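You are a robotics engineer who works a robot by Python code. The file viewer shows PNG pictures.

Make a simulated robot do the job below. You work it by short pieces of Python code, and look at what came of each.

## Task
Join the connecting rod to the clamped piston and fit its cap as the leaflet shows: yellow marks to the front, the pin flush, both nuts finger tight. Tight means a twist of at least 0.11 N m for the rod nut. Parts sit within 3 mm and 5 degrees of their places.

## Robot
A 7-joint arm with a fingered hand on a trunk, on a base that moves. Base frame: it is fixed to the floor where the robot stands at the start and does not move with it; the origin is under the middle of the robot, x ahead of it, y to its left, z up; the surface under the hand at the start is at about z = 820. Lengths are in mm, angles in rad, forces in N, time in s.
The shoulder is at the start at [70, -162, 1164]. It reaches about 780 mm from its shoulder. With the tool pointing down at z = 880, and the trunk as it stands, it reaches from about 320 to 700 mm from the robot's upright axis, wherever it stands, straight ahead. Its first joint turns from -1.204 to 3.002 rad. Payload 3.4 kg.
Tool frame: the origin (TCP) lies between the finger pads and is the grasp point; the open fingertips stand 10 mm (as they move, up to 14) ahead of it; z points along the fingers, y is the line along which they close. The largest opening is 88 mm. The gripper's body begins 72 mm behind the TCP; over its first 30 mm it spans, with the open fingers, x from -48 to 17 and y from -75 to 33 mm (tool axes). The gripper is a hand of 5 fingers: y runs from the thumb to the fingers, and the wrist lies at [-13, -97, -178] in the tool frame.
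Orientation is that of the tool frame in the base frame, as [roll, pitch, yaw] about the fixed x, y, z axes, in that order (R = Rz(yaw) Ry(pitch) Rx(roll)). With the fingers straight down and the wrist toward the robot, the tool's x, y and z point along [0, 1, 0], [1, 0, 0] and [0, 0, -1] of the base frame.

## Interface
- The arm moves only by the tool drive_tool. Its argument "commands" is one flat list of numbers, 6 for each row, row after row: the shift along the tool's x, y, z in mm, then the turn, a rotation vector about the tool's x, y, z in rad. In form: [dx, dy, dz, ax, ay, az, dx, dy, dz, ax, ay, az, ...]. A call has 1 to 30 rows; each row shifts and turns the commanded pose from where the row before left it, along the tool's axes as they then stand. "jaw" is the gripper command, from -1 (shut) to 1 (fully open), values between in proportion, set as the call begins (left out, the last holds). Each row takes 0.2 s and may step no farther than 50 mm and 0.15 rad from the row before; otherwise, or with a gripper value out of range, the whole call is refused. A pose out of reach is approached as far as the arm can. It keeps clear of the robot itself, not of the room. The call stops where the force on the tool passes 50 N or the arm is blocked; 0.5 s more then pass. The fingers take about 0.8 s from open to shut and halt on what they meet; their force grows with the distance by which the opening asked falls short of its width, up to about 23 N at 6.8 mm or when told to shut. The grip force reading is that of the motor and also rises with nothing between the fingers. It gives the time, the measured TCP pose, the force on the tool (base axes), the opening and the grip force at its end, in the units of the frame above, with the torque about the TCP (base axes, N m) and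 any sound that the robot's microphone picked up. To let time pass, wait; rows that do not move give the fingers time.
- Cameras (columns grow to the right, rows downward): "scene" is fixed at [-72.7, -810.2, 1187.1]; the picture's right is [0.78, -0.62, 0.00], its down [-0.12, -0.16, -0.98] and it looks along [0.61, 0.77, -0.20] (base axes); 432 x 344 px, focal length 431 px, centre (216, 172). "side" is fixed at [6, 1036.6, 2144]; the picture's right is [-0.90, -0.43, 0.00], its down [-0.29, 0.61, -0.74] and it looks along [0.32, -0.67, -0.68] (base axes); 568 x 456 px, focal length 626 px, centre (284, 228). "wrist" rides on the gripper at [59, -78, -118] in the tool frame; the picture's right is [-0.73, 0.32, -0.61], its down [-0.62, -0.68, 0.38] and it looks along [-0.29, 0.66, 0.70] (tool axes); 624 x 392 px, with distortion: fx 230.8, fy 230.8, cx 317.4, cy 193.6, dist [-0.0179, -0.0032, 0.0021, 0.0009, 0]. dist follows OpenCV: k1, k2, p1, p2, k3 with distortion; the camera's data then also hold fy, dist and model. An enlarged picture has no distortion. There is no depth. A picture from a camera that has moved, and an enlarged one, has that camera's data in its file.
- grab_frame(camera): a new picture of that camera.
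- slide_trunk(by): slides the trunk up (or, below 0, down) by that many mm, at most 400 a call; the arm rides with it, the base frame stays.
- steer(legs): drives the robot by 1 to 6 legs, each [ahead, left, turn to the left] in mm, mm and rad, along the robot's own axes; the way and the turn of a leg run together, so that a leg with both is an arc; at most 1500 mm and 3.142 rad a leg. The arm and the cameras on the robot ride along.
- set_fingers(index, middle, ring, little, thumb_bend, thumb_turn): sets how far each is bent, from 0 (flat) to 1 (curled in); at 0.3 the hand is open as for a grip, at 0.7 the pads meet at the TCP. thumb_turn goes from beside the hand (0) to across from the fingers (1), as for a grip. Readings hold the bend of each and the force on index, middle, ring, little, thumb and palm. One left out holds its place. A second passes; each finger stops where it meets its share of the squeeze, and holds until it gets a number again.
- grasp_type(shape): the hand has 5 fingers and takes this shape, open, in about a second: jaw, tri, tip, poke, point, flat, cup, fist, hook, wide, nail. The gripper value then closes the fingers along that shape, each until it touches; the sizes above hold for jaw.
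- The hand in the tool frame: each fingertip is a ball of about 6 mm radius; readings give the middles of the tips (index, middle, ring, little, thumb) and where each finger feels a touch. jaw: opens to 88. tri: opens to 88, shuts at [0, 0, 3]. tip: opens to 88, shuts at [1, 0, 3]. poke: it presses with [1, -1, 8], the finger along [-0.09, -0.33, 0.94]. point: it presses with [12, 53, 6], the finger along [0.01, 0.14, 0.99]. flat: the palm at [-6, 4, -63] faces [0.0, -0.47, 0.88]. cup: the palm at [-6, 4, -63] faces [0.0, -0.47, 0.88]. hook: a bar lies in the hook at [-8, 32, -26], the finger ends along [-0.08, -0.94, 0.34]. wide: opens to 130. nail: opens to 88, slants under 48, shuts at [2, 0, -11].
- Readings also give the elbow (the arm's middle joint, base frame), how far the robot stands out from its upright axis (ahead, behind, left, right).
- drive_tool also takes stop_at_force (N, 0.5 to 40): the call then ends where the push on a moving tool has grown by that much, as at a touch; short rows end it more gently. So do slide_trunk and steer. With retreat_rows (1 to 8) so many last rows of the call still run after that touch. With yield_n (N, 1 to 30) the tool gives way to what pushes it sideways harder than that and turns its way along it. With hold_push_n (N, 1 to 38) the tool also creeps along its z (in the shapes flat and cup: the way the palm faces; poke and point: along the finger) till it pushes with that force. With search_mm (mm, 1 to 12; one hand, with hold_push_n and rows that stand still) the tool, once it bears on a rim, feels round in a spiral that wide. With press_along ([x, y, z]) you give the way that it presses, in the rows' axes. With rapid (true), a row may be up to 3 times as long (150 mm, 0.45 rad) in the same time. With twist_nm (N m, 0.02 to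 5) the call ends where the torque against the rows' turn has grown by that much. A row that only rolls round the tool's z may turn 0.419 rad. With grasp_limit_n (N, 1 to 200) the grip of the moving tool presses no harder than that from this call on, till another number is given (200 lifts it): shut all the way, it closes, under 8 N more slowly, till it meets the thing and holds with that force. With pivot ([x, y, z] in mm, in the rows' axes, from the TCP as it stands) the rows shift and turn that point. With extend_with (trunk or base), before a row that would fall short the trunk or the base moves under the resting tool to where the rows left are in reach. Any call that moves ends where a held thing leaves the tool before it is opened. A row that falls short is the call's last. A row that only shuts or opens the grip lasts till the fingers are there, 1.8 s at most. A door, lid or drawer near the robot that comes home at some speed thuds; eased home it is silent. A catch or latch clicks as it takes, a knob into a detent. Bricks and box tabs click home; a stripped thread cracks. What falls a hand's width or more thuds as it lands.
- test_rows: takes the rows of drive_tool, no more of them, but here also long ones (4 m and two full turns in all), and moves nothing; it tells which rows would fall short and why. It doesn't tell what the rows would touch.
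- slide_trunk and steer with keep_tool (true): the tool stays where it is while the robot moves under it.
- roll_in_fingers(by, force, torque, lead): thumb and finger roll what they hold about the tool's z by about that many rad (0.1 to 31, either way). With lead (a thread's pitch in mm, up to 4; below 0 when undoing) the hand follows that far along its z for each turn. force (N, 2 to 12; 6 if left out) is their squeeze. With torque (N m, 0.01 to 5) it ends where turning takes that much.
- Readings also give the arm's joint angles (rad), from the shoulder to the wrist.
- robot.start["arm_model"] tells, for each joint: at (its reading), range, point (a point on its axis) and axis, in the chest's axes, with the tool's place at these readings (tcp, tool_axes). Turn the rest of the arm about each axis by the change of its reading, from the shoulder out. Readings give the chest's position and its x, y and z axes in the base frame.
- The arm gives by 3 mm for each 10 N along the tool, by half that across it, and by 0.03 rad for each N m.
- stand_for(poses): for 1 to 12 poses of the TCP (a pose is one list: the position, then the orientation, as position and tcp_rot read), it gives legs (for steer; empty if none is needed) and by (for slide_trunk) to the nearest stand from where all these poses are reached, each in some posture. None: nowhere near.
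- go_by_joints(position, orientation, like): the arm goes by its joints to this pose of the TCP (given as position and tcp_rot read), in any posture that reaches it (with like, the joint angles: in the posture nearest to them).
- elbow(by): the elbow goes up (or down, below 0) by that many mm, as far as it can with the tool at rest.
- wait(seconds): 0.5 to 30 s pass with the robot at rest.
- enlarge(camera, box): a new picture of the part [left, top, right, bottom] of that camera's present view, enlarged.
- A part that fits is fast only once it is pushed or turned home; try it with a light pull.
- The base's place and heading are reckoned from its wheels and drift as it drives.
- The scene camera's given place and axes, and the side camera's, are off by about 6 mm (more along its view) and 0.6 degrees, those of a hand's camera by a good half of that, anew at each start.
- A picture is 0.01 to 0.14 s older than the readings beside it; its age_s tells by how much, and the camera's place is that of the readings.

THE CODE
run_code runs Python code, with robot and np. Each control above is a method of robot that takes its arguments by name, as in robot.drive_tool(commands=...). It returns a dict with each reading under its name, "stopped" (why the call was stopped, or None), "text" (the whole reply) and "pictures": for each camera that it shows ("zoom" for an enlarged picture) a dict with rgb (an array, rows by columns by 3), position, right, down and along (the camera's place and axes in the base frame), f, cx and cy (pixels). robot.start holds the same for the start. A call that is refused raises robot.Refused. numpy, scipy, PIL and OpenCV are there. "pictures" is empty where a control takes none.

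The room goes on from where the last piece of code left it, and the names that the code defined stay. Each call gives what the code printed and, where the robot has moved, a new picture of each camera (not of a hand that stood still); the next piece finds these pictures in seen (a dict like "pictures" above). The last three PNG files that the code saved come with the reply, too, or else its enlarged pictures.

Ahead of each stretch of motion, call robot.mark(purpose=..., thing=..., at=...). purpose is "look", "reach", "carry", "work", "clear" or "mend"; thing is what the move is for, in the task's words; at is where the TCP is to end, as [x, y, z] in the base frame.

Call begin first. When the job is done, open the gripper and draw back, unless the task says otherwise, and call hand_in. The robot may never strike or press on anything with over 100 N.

Request:
begin()

```text
The code runs in /workdir/runs/start0.
clock: 0.0
position: [453.6, -307.7, 1170.0]
tcp_rot: [3.141, -0.002, 1.571]
force: [0.3, -0.6, 0.7]
wrist_torque: [0.0, -0.01, -0.03]
gripper_width: 87.5
finger_force: 0.0
shape: jaw
bend: [0.3, 0.3, 0.3, 0.3, 0.3, 0.97]
finger forces: [0.0, 0.0, 0.1, 0.0, 0.0, 0.0]
fingertips: [[4.8, 48.9, 1.8], [-8.6, 50.5, 3.3], [-23.1, 50.0, 0.2], [-35.5, 47.6, -15.7], [0.7, -50.1, 1.3]]
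joint angles: [2.445, 1.274, -1.937, 1.927, -1.56, 1.41, -2.503]
elbow: [153.0, -448.0, 1246.0]
trunk travel left (down, up): [-650.0, 290.0]
robot x, y, heading: [-4.6, 2.4, 0.004]
stands out: [517.0, 261.0, 261.0, 520.0]
chest position: [0.2, -2.6, 1163.3]
chest axes: [[1.0, 0.0, -0.0003], [0.0, 1.0, 0.0022], [0.0003, -0.0022, 1.0]]
at 0 s; pictures: scene, wrist, side
```

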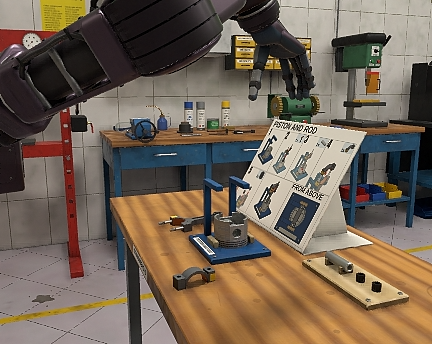

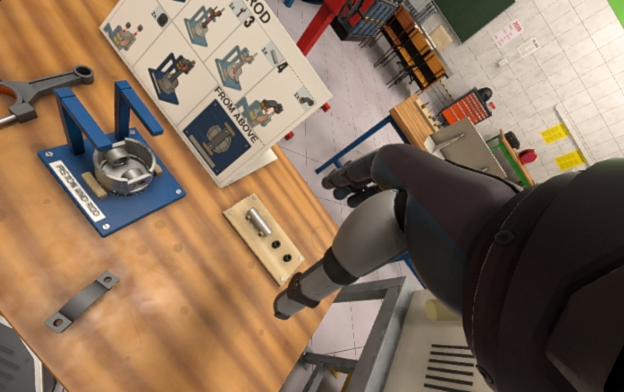

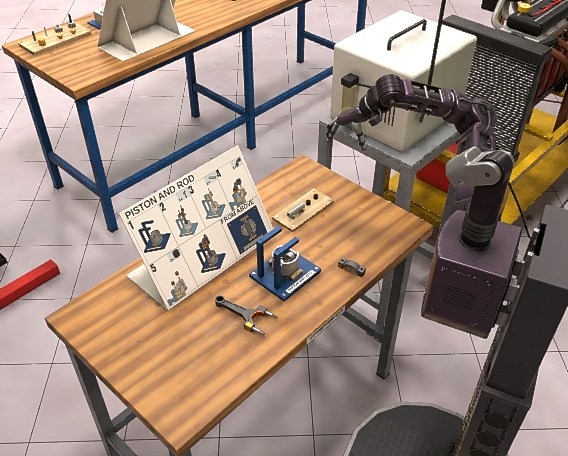

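```python
from PIL import Image
import cv2
print(robot.start.keys())
print(robot.start['arm_model'])
def save(p,name,scale=1):
    im=Image.fromarray(np.asarray(p['rgb']).astype(np.uint8))
    if scale!=1: im=im.resize((int(im.width*scale),int(im.height*scale)),Image.LANCZOS)
    im.save(name)
def zoom(cam,box,name=None):
    r=robot.enlarge(camera=cam,box=box)
    p=r['pictures']['zoom']
    if name: save(p,name)
    return p
for k,p in robot.start['pictures'].items():
    print(k,{a:b for a,b in p.items() if a!='rgb'})
z1=zoom('side',[115,140,275,315],'z1.png')
z2=zoom('scene',[235,110,375,260],'z2.png')
z3=zoom('wrist',[95,0,335,190],'z3.png')
print(z1['rgb'].shape,z2['rgb'].shape,z3['rgb'].shape)
```

```text
dict_keys(['stopped', 'text', 'clock', 'position', 'tcp_rot', 'force', 'wrist_torque', 'gripper_width', 'finger_force', 'shape', 'bend', 'finger forces', 'fingertips', 'joint angles', 'elbow', 'trunk travel left (down, up)', 'robot x, y, heading', 'stands out', 'chest position', 'chest axes', 'pictures', 'arm_model'])
{'at': [2.44608, 1.27479, -1.93732, 1.92684, -1.5598, 1.41058, -2.50315], 'range': [[-1.15192, 2.96706], [-0.40143, 2.56563], [-2.56563, 2.56563], [0.03491, 2.51327], [-2.86234, 2.86234], [-1.41372, 1.41372], [-3.00197, 3.00197]], 'point': [[69.7, -92.5, 0.2], [69.7, -159.0, 0.4], [87.0, -247.6, 21.3], [151.6, -446.6, 83.3], [225.9, -420.2, 122.9], [355.3, -315.5, 184.7], [388.4, -315.7, 140.8]], 'axis': [[0.0, -1.0, 0.0022], [0.7679, -0.0014, -0.6406], [0.1869, -0.956, 0.2262], [-0.4973, 0.1065, 0.861], [0.729, 0.5895, 0.3481], [-0.4759, 0.8019, -0.3613], [0.602, -0.0025, -0.7985]], 'slides': [False, False, False, False, False, False, False], 'tcp': [452.2, -303.5, 6.8], 'tool_axes': [[-0.0001, 1.0, -0.0032], [1.0, 0.0001, 0.0002], [0.0002, -0.0032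, -1.0]]}
scene {'position': array([ -72.7, -810.2, 1187.1]), 'right': array([ 0.7814, -0.6241,  0.    ]), 'down': array([-0.1245, -0.1559, -0.9799]), 'along': array([ 0.6115,  0.7657, -0.1995]), 'f': 430.6, 'cx': 216.0, 'cy': 172.0, 'age_s': 0.068}
wrist {'position': array([ 375. , -248.9, 1286.8]), 'right': array([ 0.324 , -0.7262,  0.6064]), 'down': array([-0.6803, -0.6243, -0.384 ]), 'along': array([ 0.6575, -0.2882, -0.6963]), 'f': 230.8, 'cx': 317.4, 'cy': 193.6, 'fy': 230.8, 'dist': array([-0.0179, -0.0032,  0.0021,  0.0009,  0.    ]), 'model': 'radial', 'age_s': 0.029}
side {'position': array([   6. , 1036.6, 2144. ]), 'right': array([-0.9034, -0.4287,  0.    ]), 'down': array([-0.2899,  0.611 , -0.7367]), 'along': array([ 0.3158, -0.6655, -0.6763]), 'f': 626.4, 'cx': 284.0, 'cy': 228.0, 'age_s': 0.109}
(456, 568, 3) (344, 432, 3) (388, 624, 3)
at 0 s; pictures: z1.png, z2.png, z3.png
```

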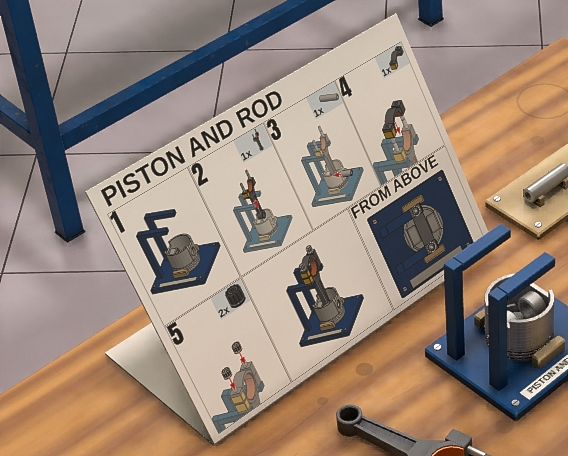

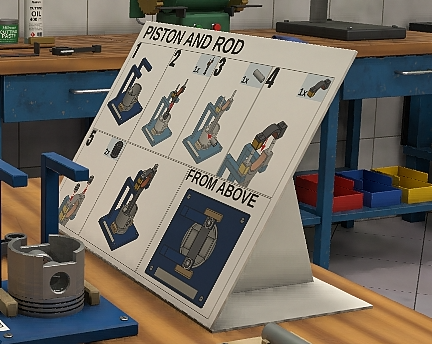

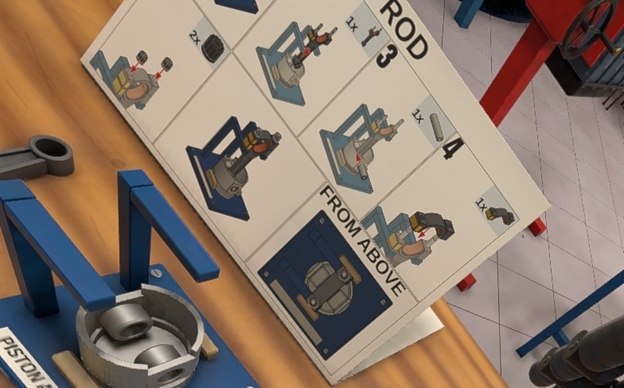

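```python
def zs(cam,box,name,scale=2):
    p=zoom(cam,box); save(p,name,scale); return p
zs('side',[135,180,195,235],'z1.png')
zs('side',[185,145,255,215],'z2.png')
zs('side',[155,225,235,310],'z3.png')
```

```text
at 0 s; pictures: z1.png, z2.png, z3.png
```

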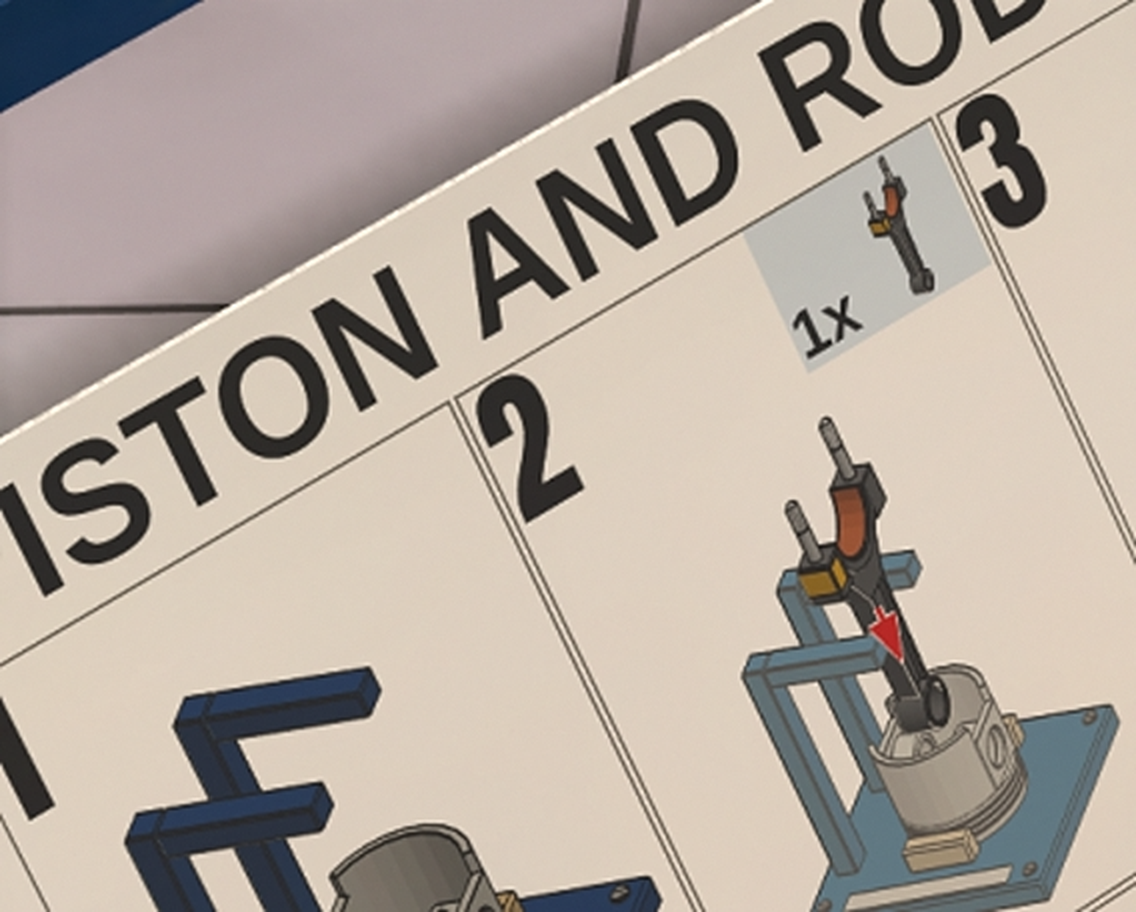

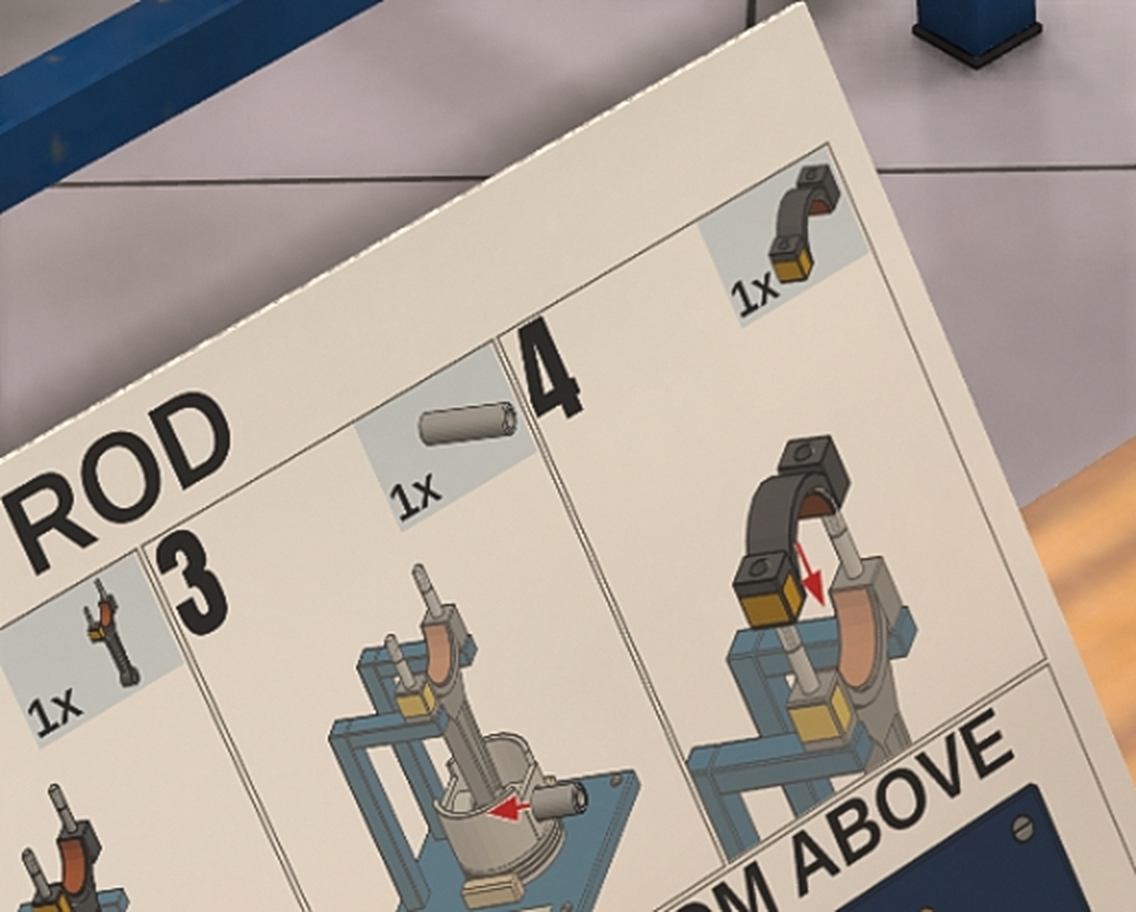

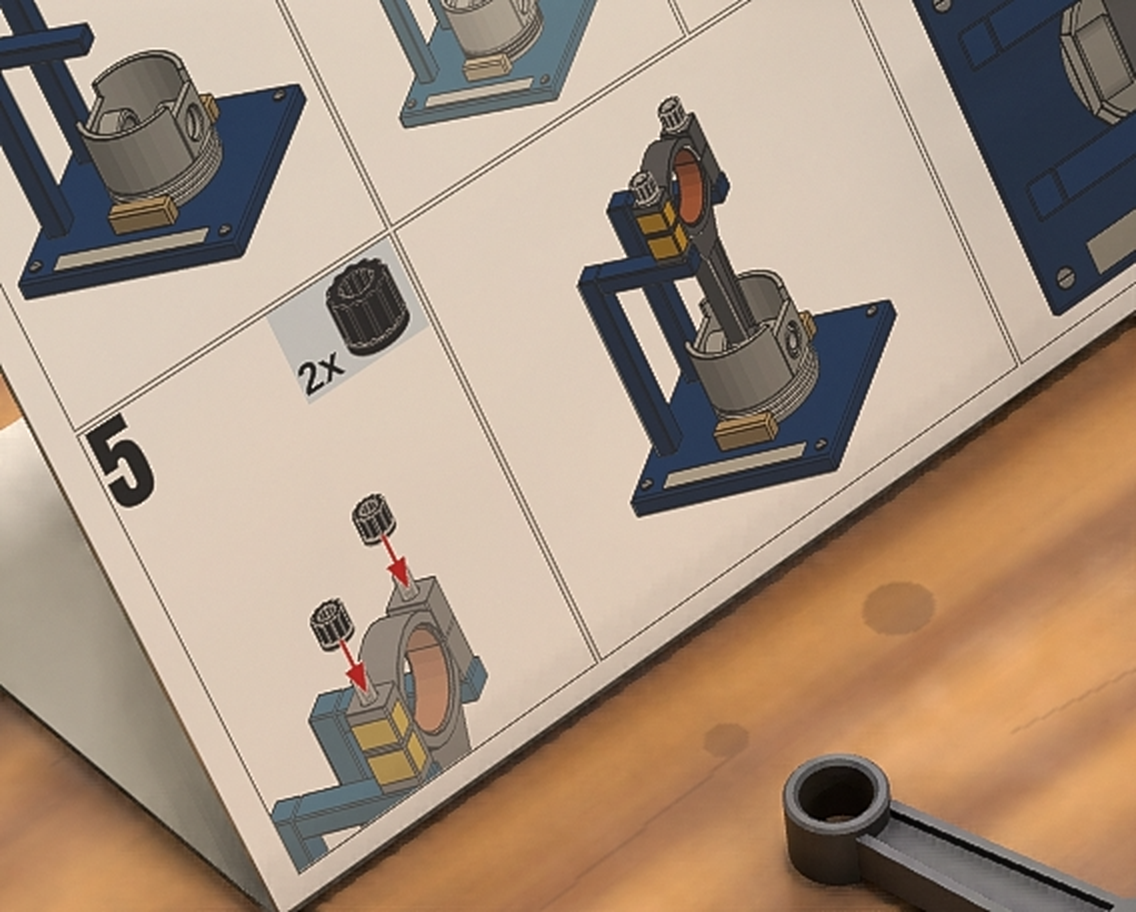

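```python
zs('wrist',[160,0,260,63],'z1.png')
zs('wrist',[200,35,305,150],'z2.png')
zs('wrist',[95,5,215,115],'z3.png')
```

```text
at 0 s; pictures: z1.png, z2.png, z3.png
```

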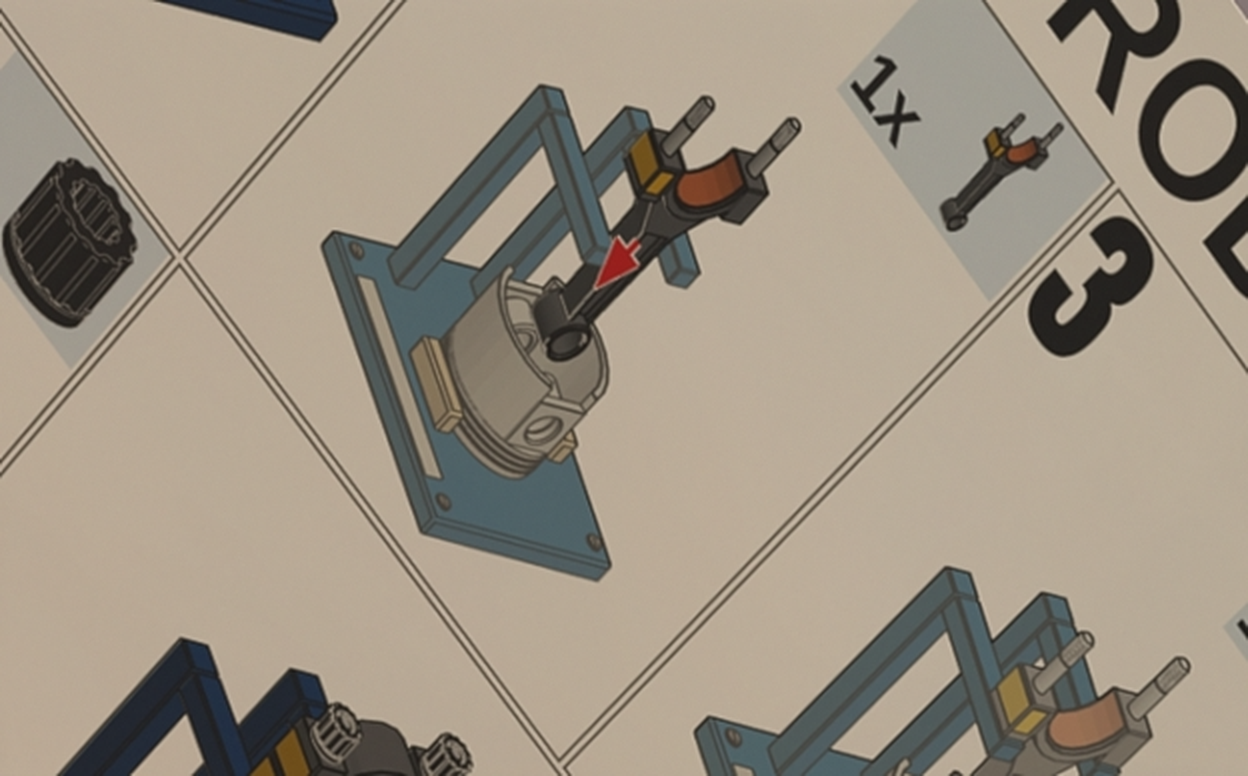

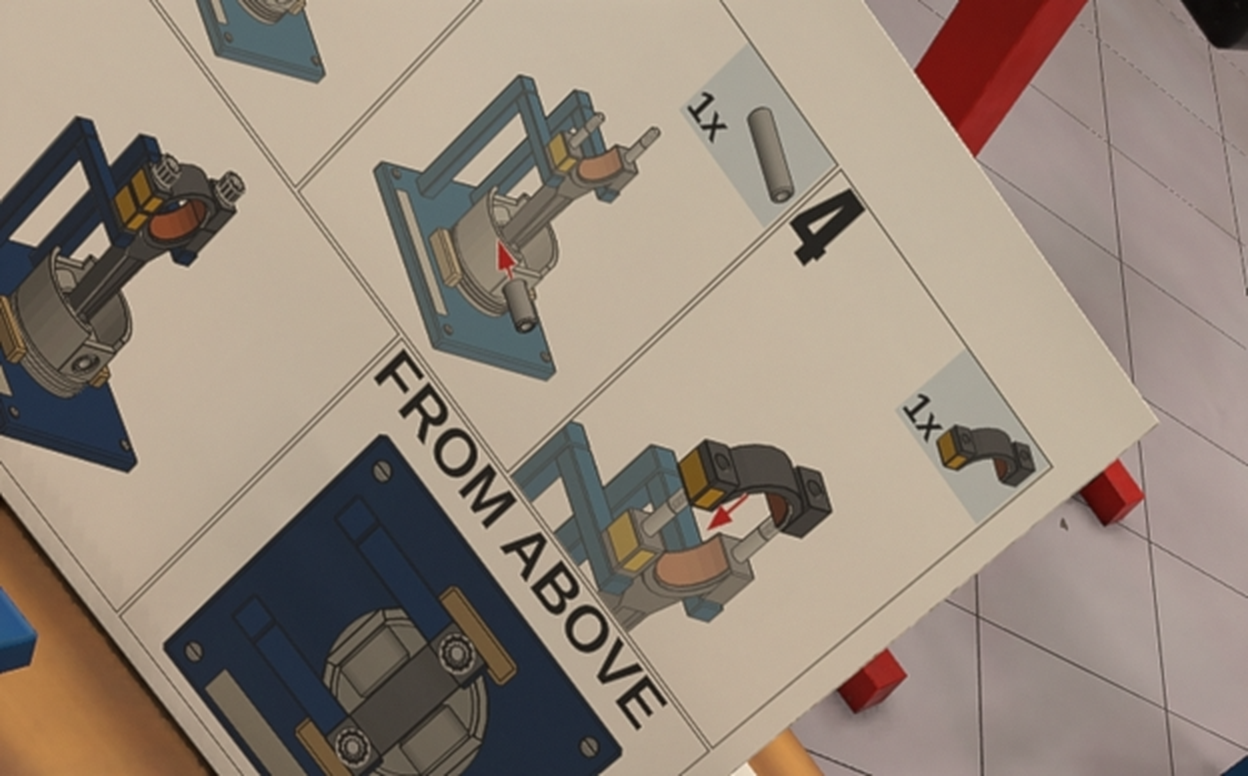

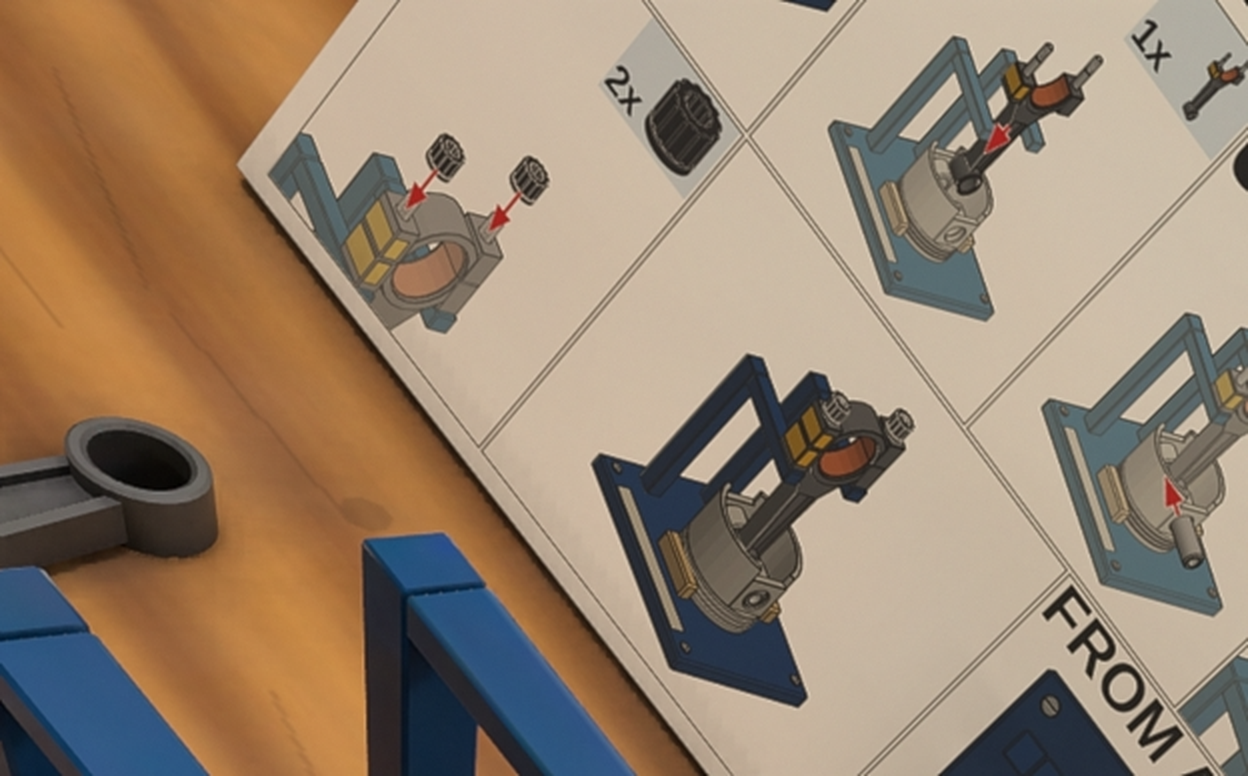

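```python
zs('side',[240,220,335,305],'z1.png')
zs('side',[205,285,290,345],'z2.png')
zs('scene',[150,170,280,295],'z3.png')
```

```text
at 0 s; pictures: z1.png, z2.png, z3.png
```

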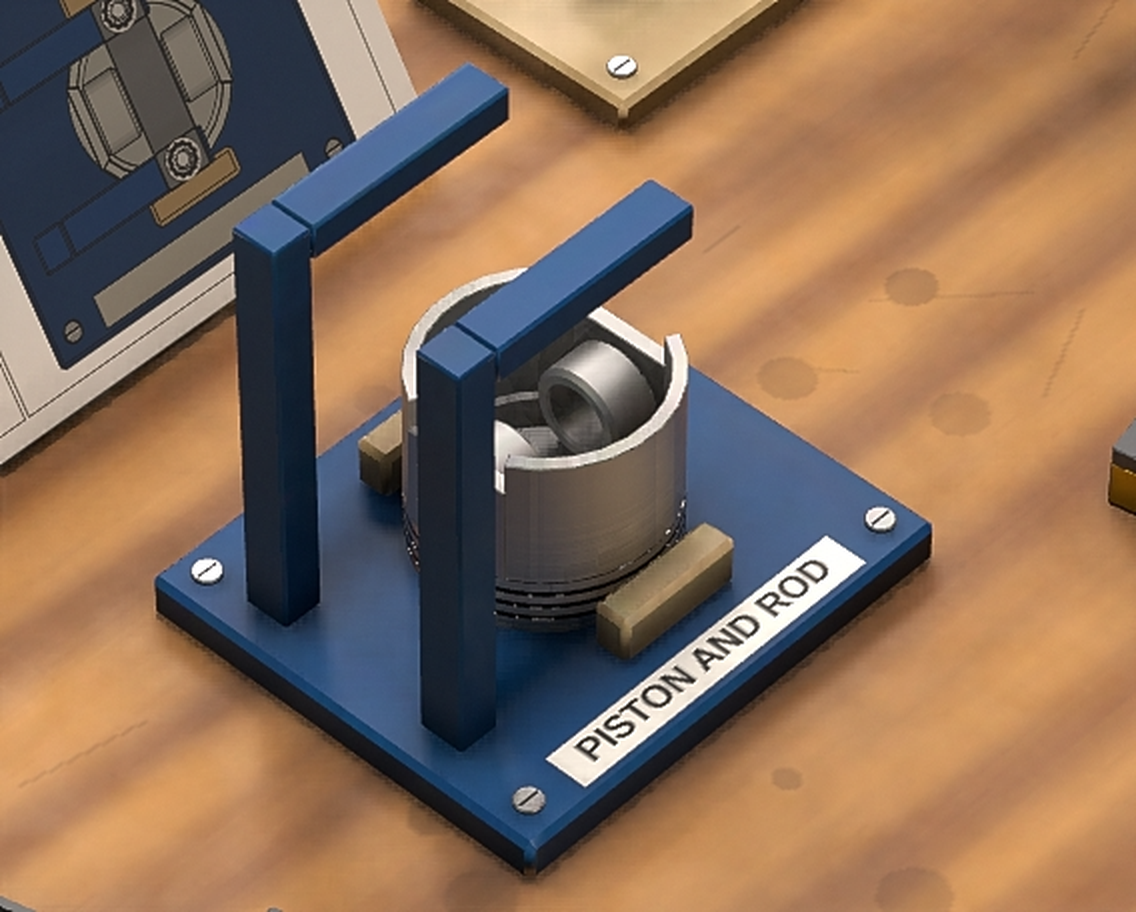

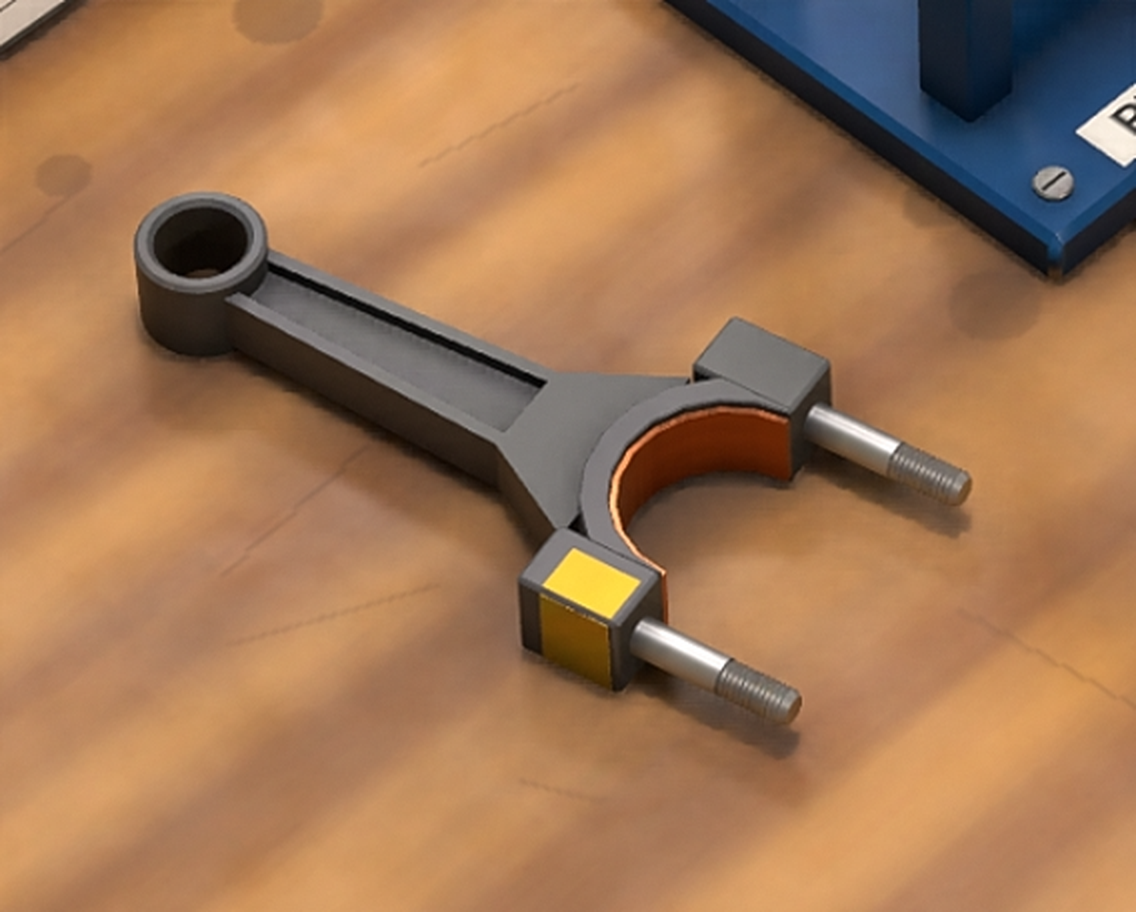

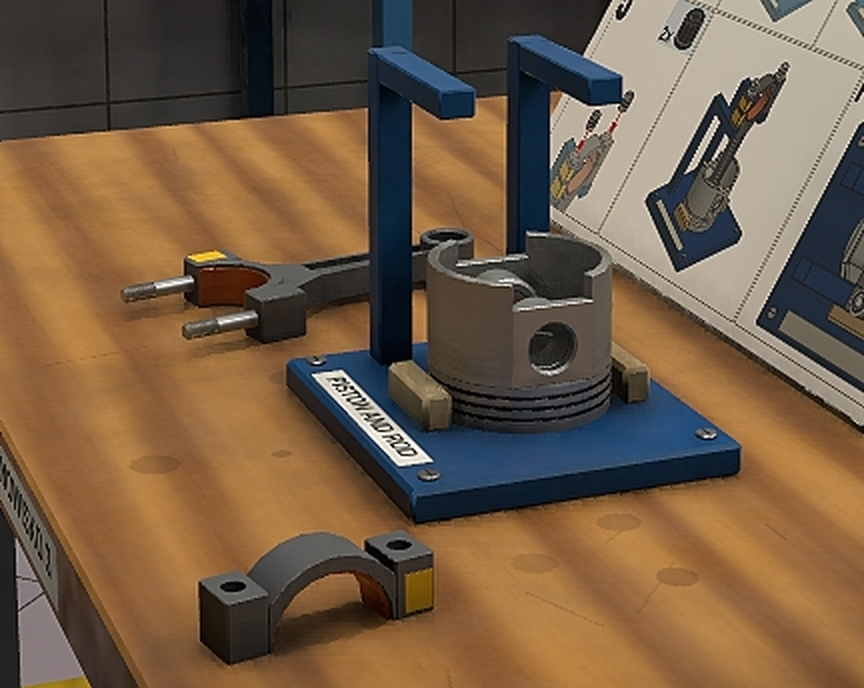

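```python
from PIL import ImageDraw
from scipy.spatial.transform import Rotation as Rot
from scipy.optimize import least_squares
np.set_printoptions(precision=3,suppress=True,linewidth=160)
Z={}
def zz(key,cam,box,scale=2,fname=None):
    p=zoom(cam,box); p=dict(p); p['scale']=scale; p['cam']=cam; Z[key]=p
    save(p,fname or (key+'.png'),scale)
    print(key,p['rgb'].shape,{a:b for a,b in p.items() if a!='rgb'})
    return p
zz('sd_fix','side',[240,220,335,305])
zz('sc_fix','scene',[180,170,280,270],3)
zz('wr_fix','wrist',[25,70,200,245],2)
```

```text
sd_fix (456, 568, 3) {'position': array([   6. , 1036.6, 2144. ]), 'right': array([-0.903, -0.429,  0.   ]), 'down': array([-0.29 ,  0.611, -0.737]), 'along': array([ 0.316, -0.665, -0.676]), 'f': 3360.6, 'cx': 265.2, 'cy': 42.9, 'age_s': 0.109, 'scale': 2, 'cam': 'side'}
sc_fix (344, 432, 3) {'position': array([ -72.7, -810.2, 1187.1]), 'right': array([ 0.781, -0.624,  0.   ]), 'down': array([-0.124, -0.156, -0.98 ]), 'along': array([ 0.612,  0.766, -0.2  ]), 'f': 1481.3, 'cx': 167.8, 'cy': 6.9, 'age_s': 0.068, 'scale': 3, 'cam': 'scene'}
wr_fix (388, 624, 3) {'position': array([ 375. , -248.9, 1286.8]), 'right': array([ 0.324, -0.726,  0.606]), 'down': array([-0.68 , -0.624, -0.384]), 'along': array([ 0.657, -0.288, -0.696]), 'f': 484.0, 'cx': 738.3, 'cy': 277.4, 'age_s': 0.029, 'scale': 2, 'cam': 'wrist'}
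at 0 s; pictures: sd_fix.png, sc_fix.png, wr_fix.png
```

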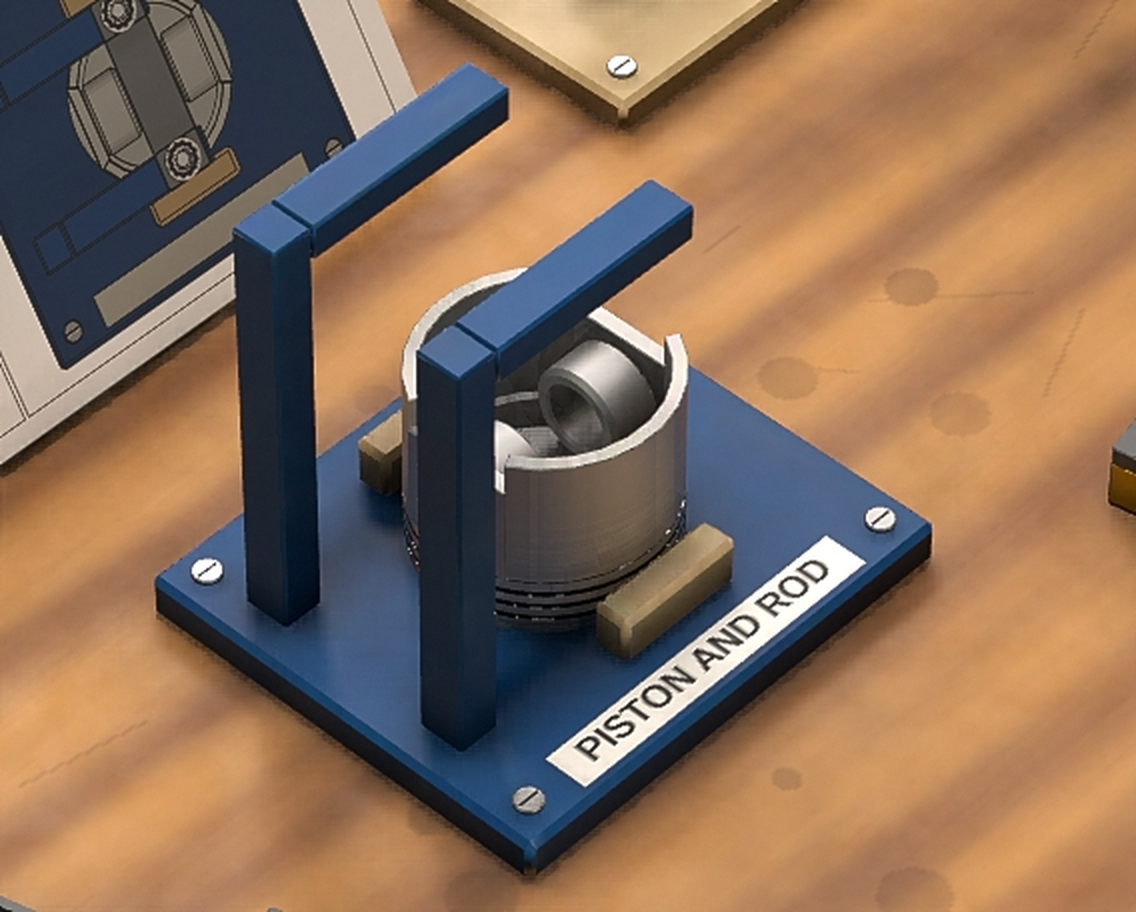

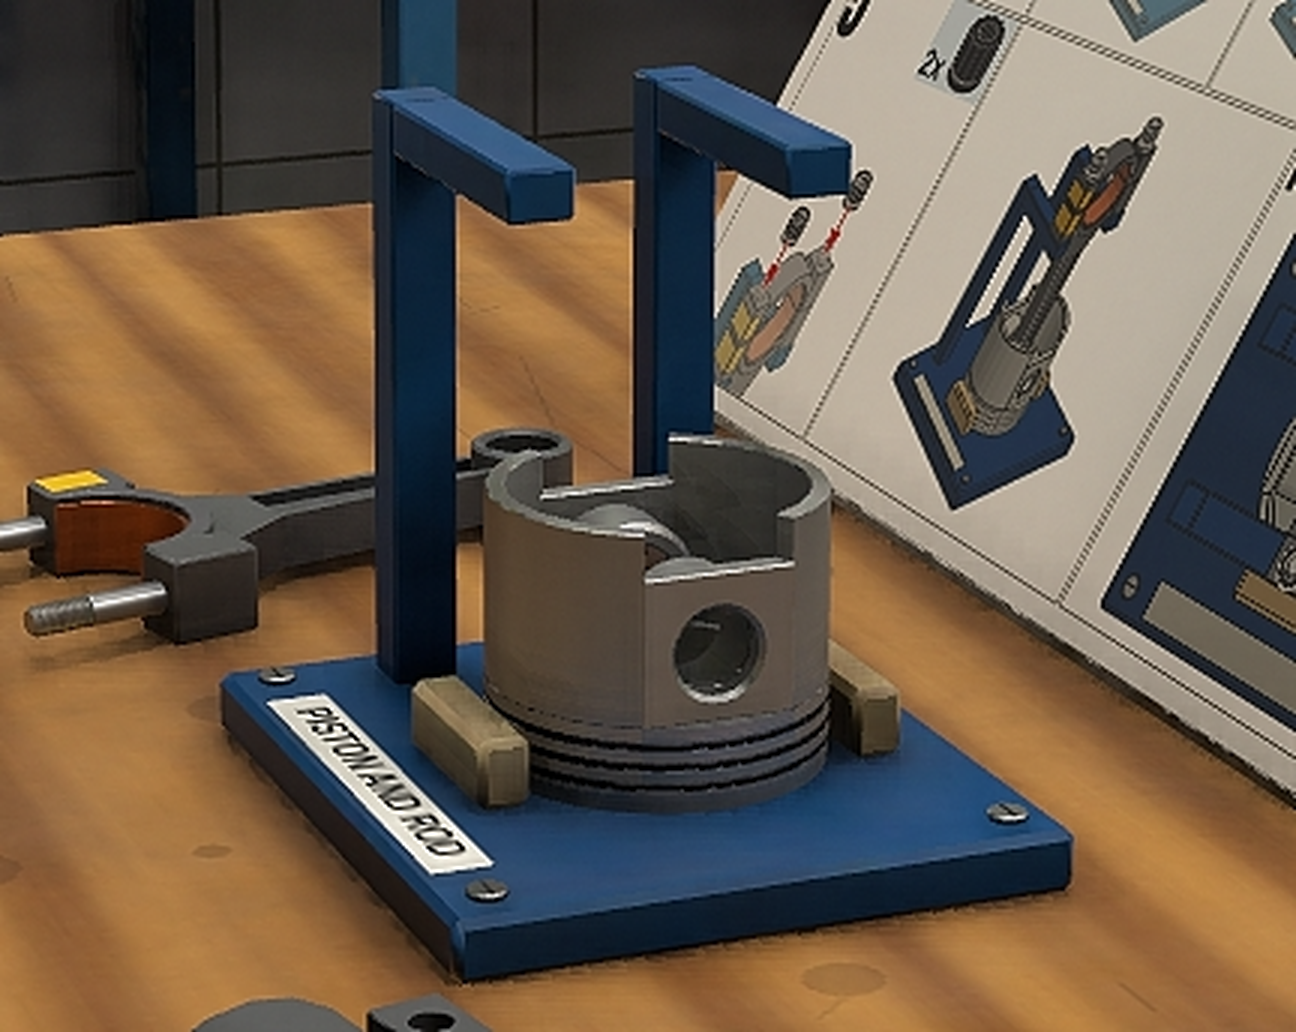

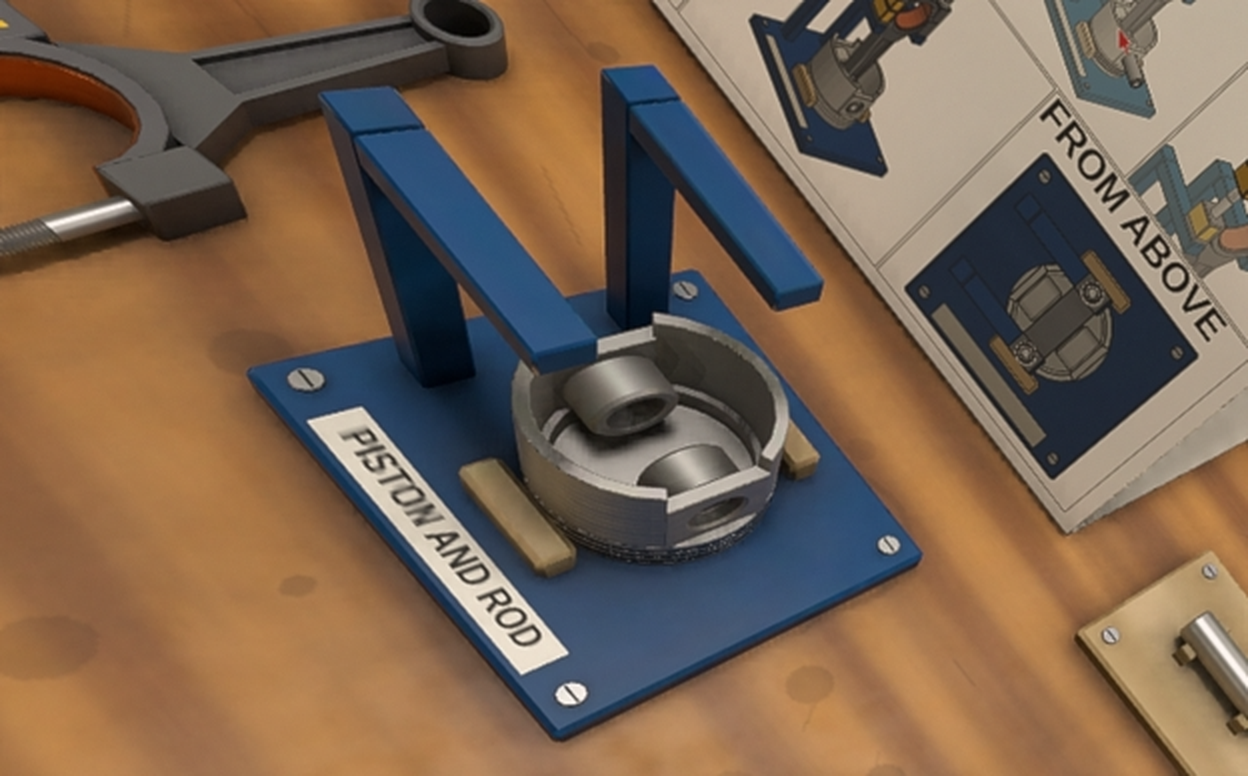

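```python
zz('sd_tray','side',[268,183,338,235])
zz('sc_tray','scene',[298,240,414,315],3)
zz('wr_tray','wrist',[212,188,316,290],2)
```

```text
sd_tray (456, 568, 3) {'position': array([   6. , 1036.6, 2144. ]), 'right': array([-0.903, -0.429,  0.   ]), 'down': array([-0.29 ,  0.611, -0.737]), 'along': array([ 0.316, -0.665, -0.676]), 'f': 5083.0, 'cx': 129.8, 'cy': 382.2, 'age_s': 0.109, 'scale': 2, 'cam': 'side'}
sc_tray (344, 432, 3) {'position': array([ -72.7, -810.2, 1187.1]), 'right': array([ 0.781, -0.624,  0.   ]), 'down': array([-0.124, -0.156, -0.98 ]), 'along': array([ 0.612,  0.766, -0.2  ]), 'f': 1603.6, 'cx': -305.4, 'cy': -220.9, 'age_s': 0.068, 'scale': 3, 'cam': 'scene'}
wr_tray (388, 624, 3) {'position': array([ 375. , -248.9, 1286.8]), 'right': array([ 0.324, -0.726,  0.606]), 'down': array([-0.68 , -0.624, -0.384]), 'along': array([ 0.657, -0.288, -0.696]), 'f': 874.0, 'cx': 515.7, 'cy': 21.6, 'age_s': 0.029, 'scale': 2, 'cam': 'wrist'}
at 0 s; pictures: sd_tray.png, sc_tray.png, wr_tray.png
```

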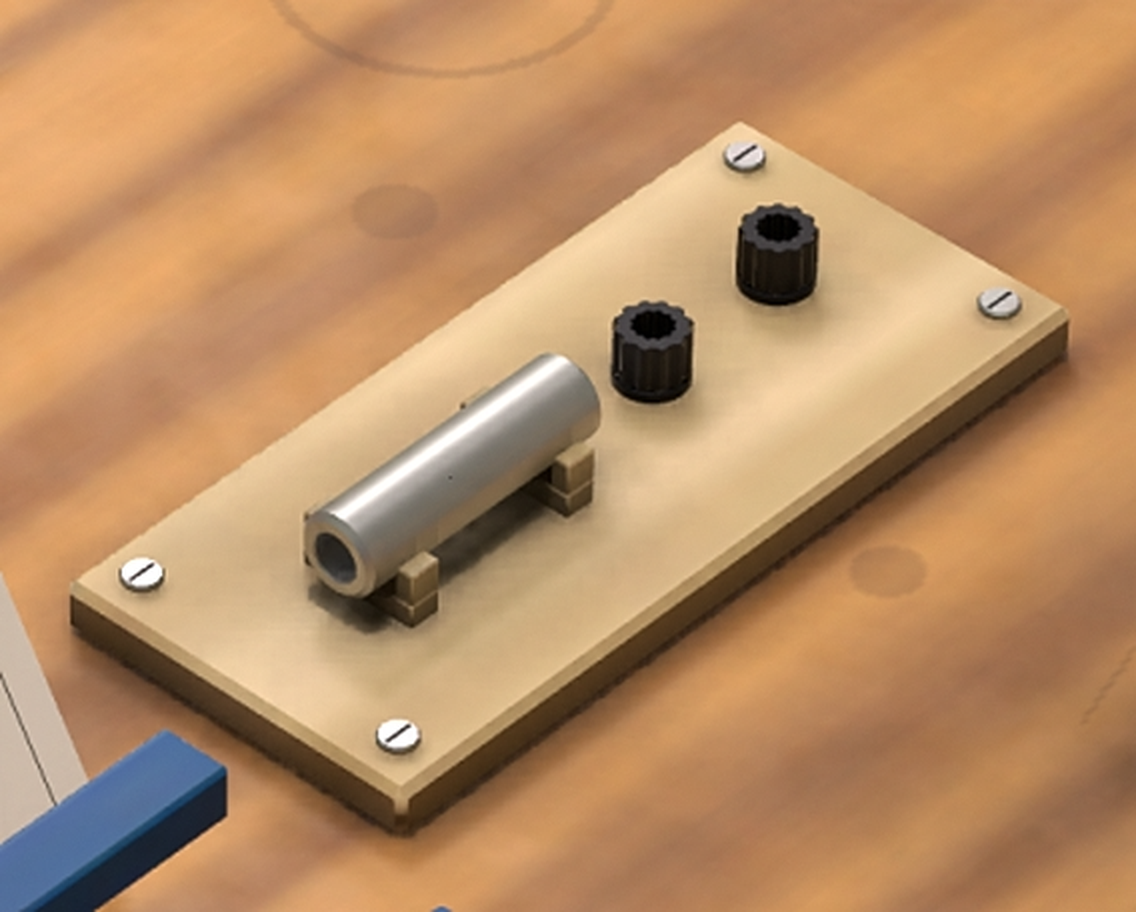

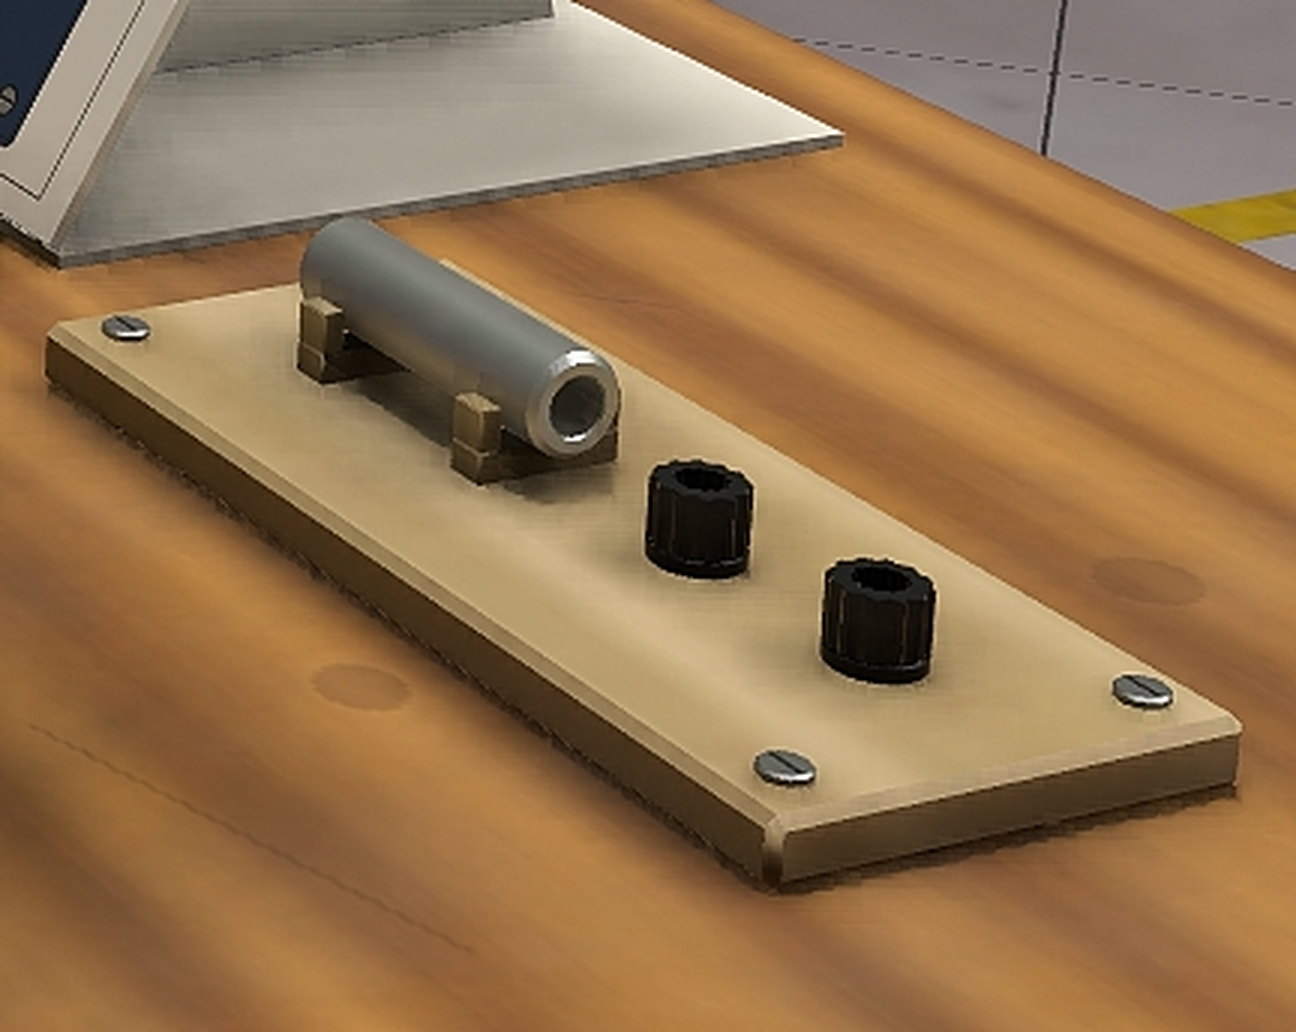

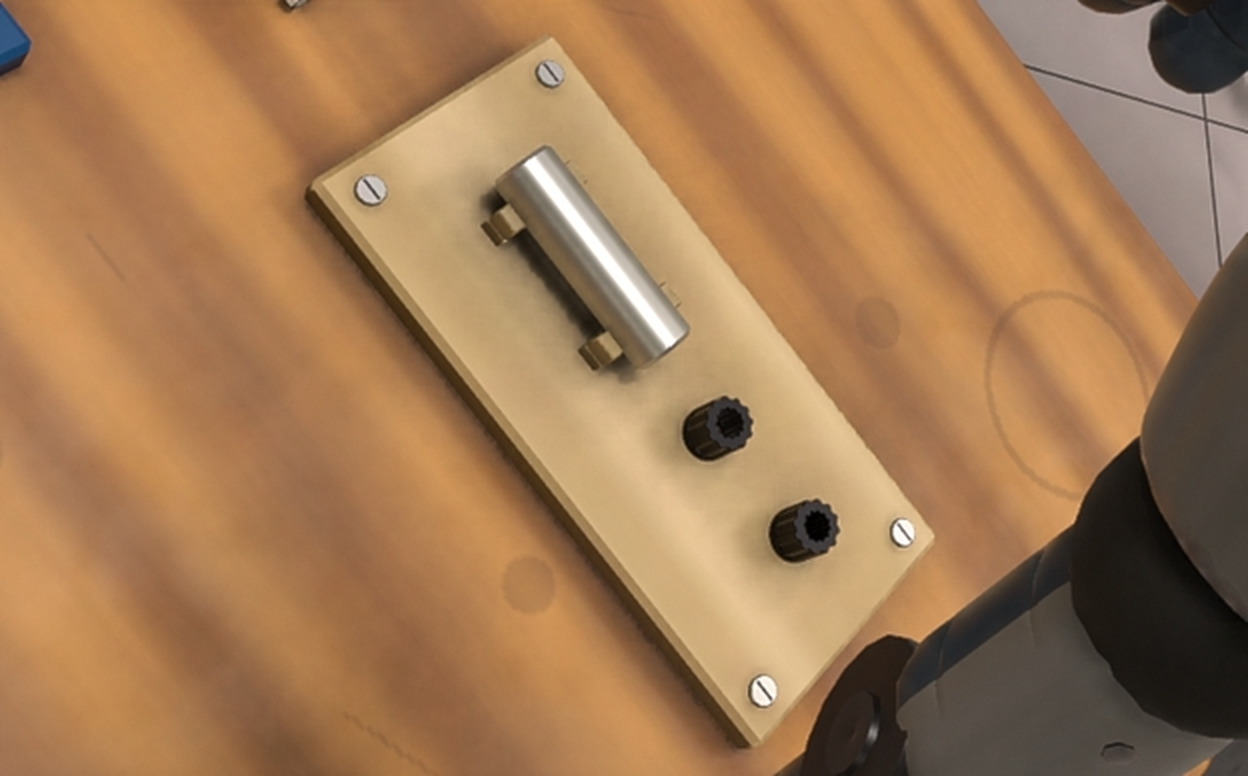

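```python
zz('sd_cap','side',[310,235,392,300])
zz('sc_cap','scene',[160,250,232,305],3)
zz('wr_cap','wrist',[30,262,135,342],2)
```

```text
sd_cap (456, 568, 3) {'position': array([   6. , 1036.6, 2144. ]), 'right': array([-0.903, -0.429,  0.   ]), 'down': array([-0.29 ,  0.611, -0.737]), 'along': array([ 0.316, -0.665, -0.676]), 'f': 4339.1, 'cx': -180.1, 'cy': -45.6, 'age_s': 0.109, 'scale': 2, 'cam': 'side'}
sc_cap (344, 432, 3) {'position': array([ -72.7, -810.2, 1187.1]), 'right': array([ 0.781, -0.624,  0.   ]), 'down': array([-0.124, -0.156, -0.98 ]), 'along': array([ 0.612,  0.766, -0.2  ]), 'f': 2583.6, 'cx': 336.0, 'cy': -461.0, 'age_s': 0.068, 'scale': 3, 'cam': 'scene'}
wr_cap (388, 624, 3) {'position': array([ 375. , -248.9, 1286.8]), 'right': array([ 0.324, -0.726,  0.606]), 'down': array([-0.68 , -0.624, -0.384]), 'along': array([ 0.657, -0.288, -0.696]), 'f': 1033.2, 'cx': 1408.2, 'cy': -309.3, 'age_s': 0.029, 'scale': 2, 'cam': 'wrist'}
at 0 s; pictures: sd_cap.png, sc_cap.png, wr_cap.png
```

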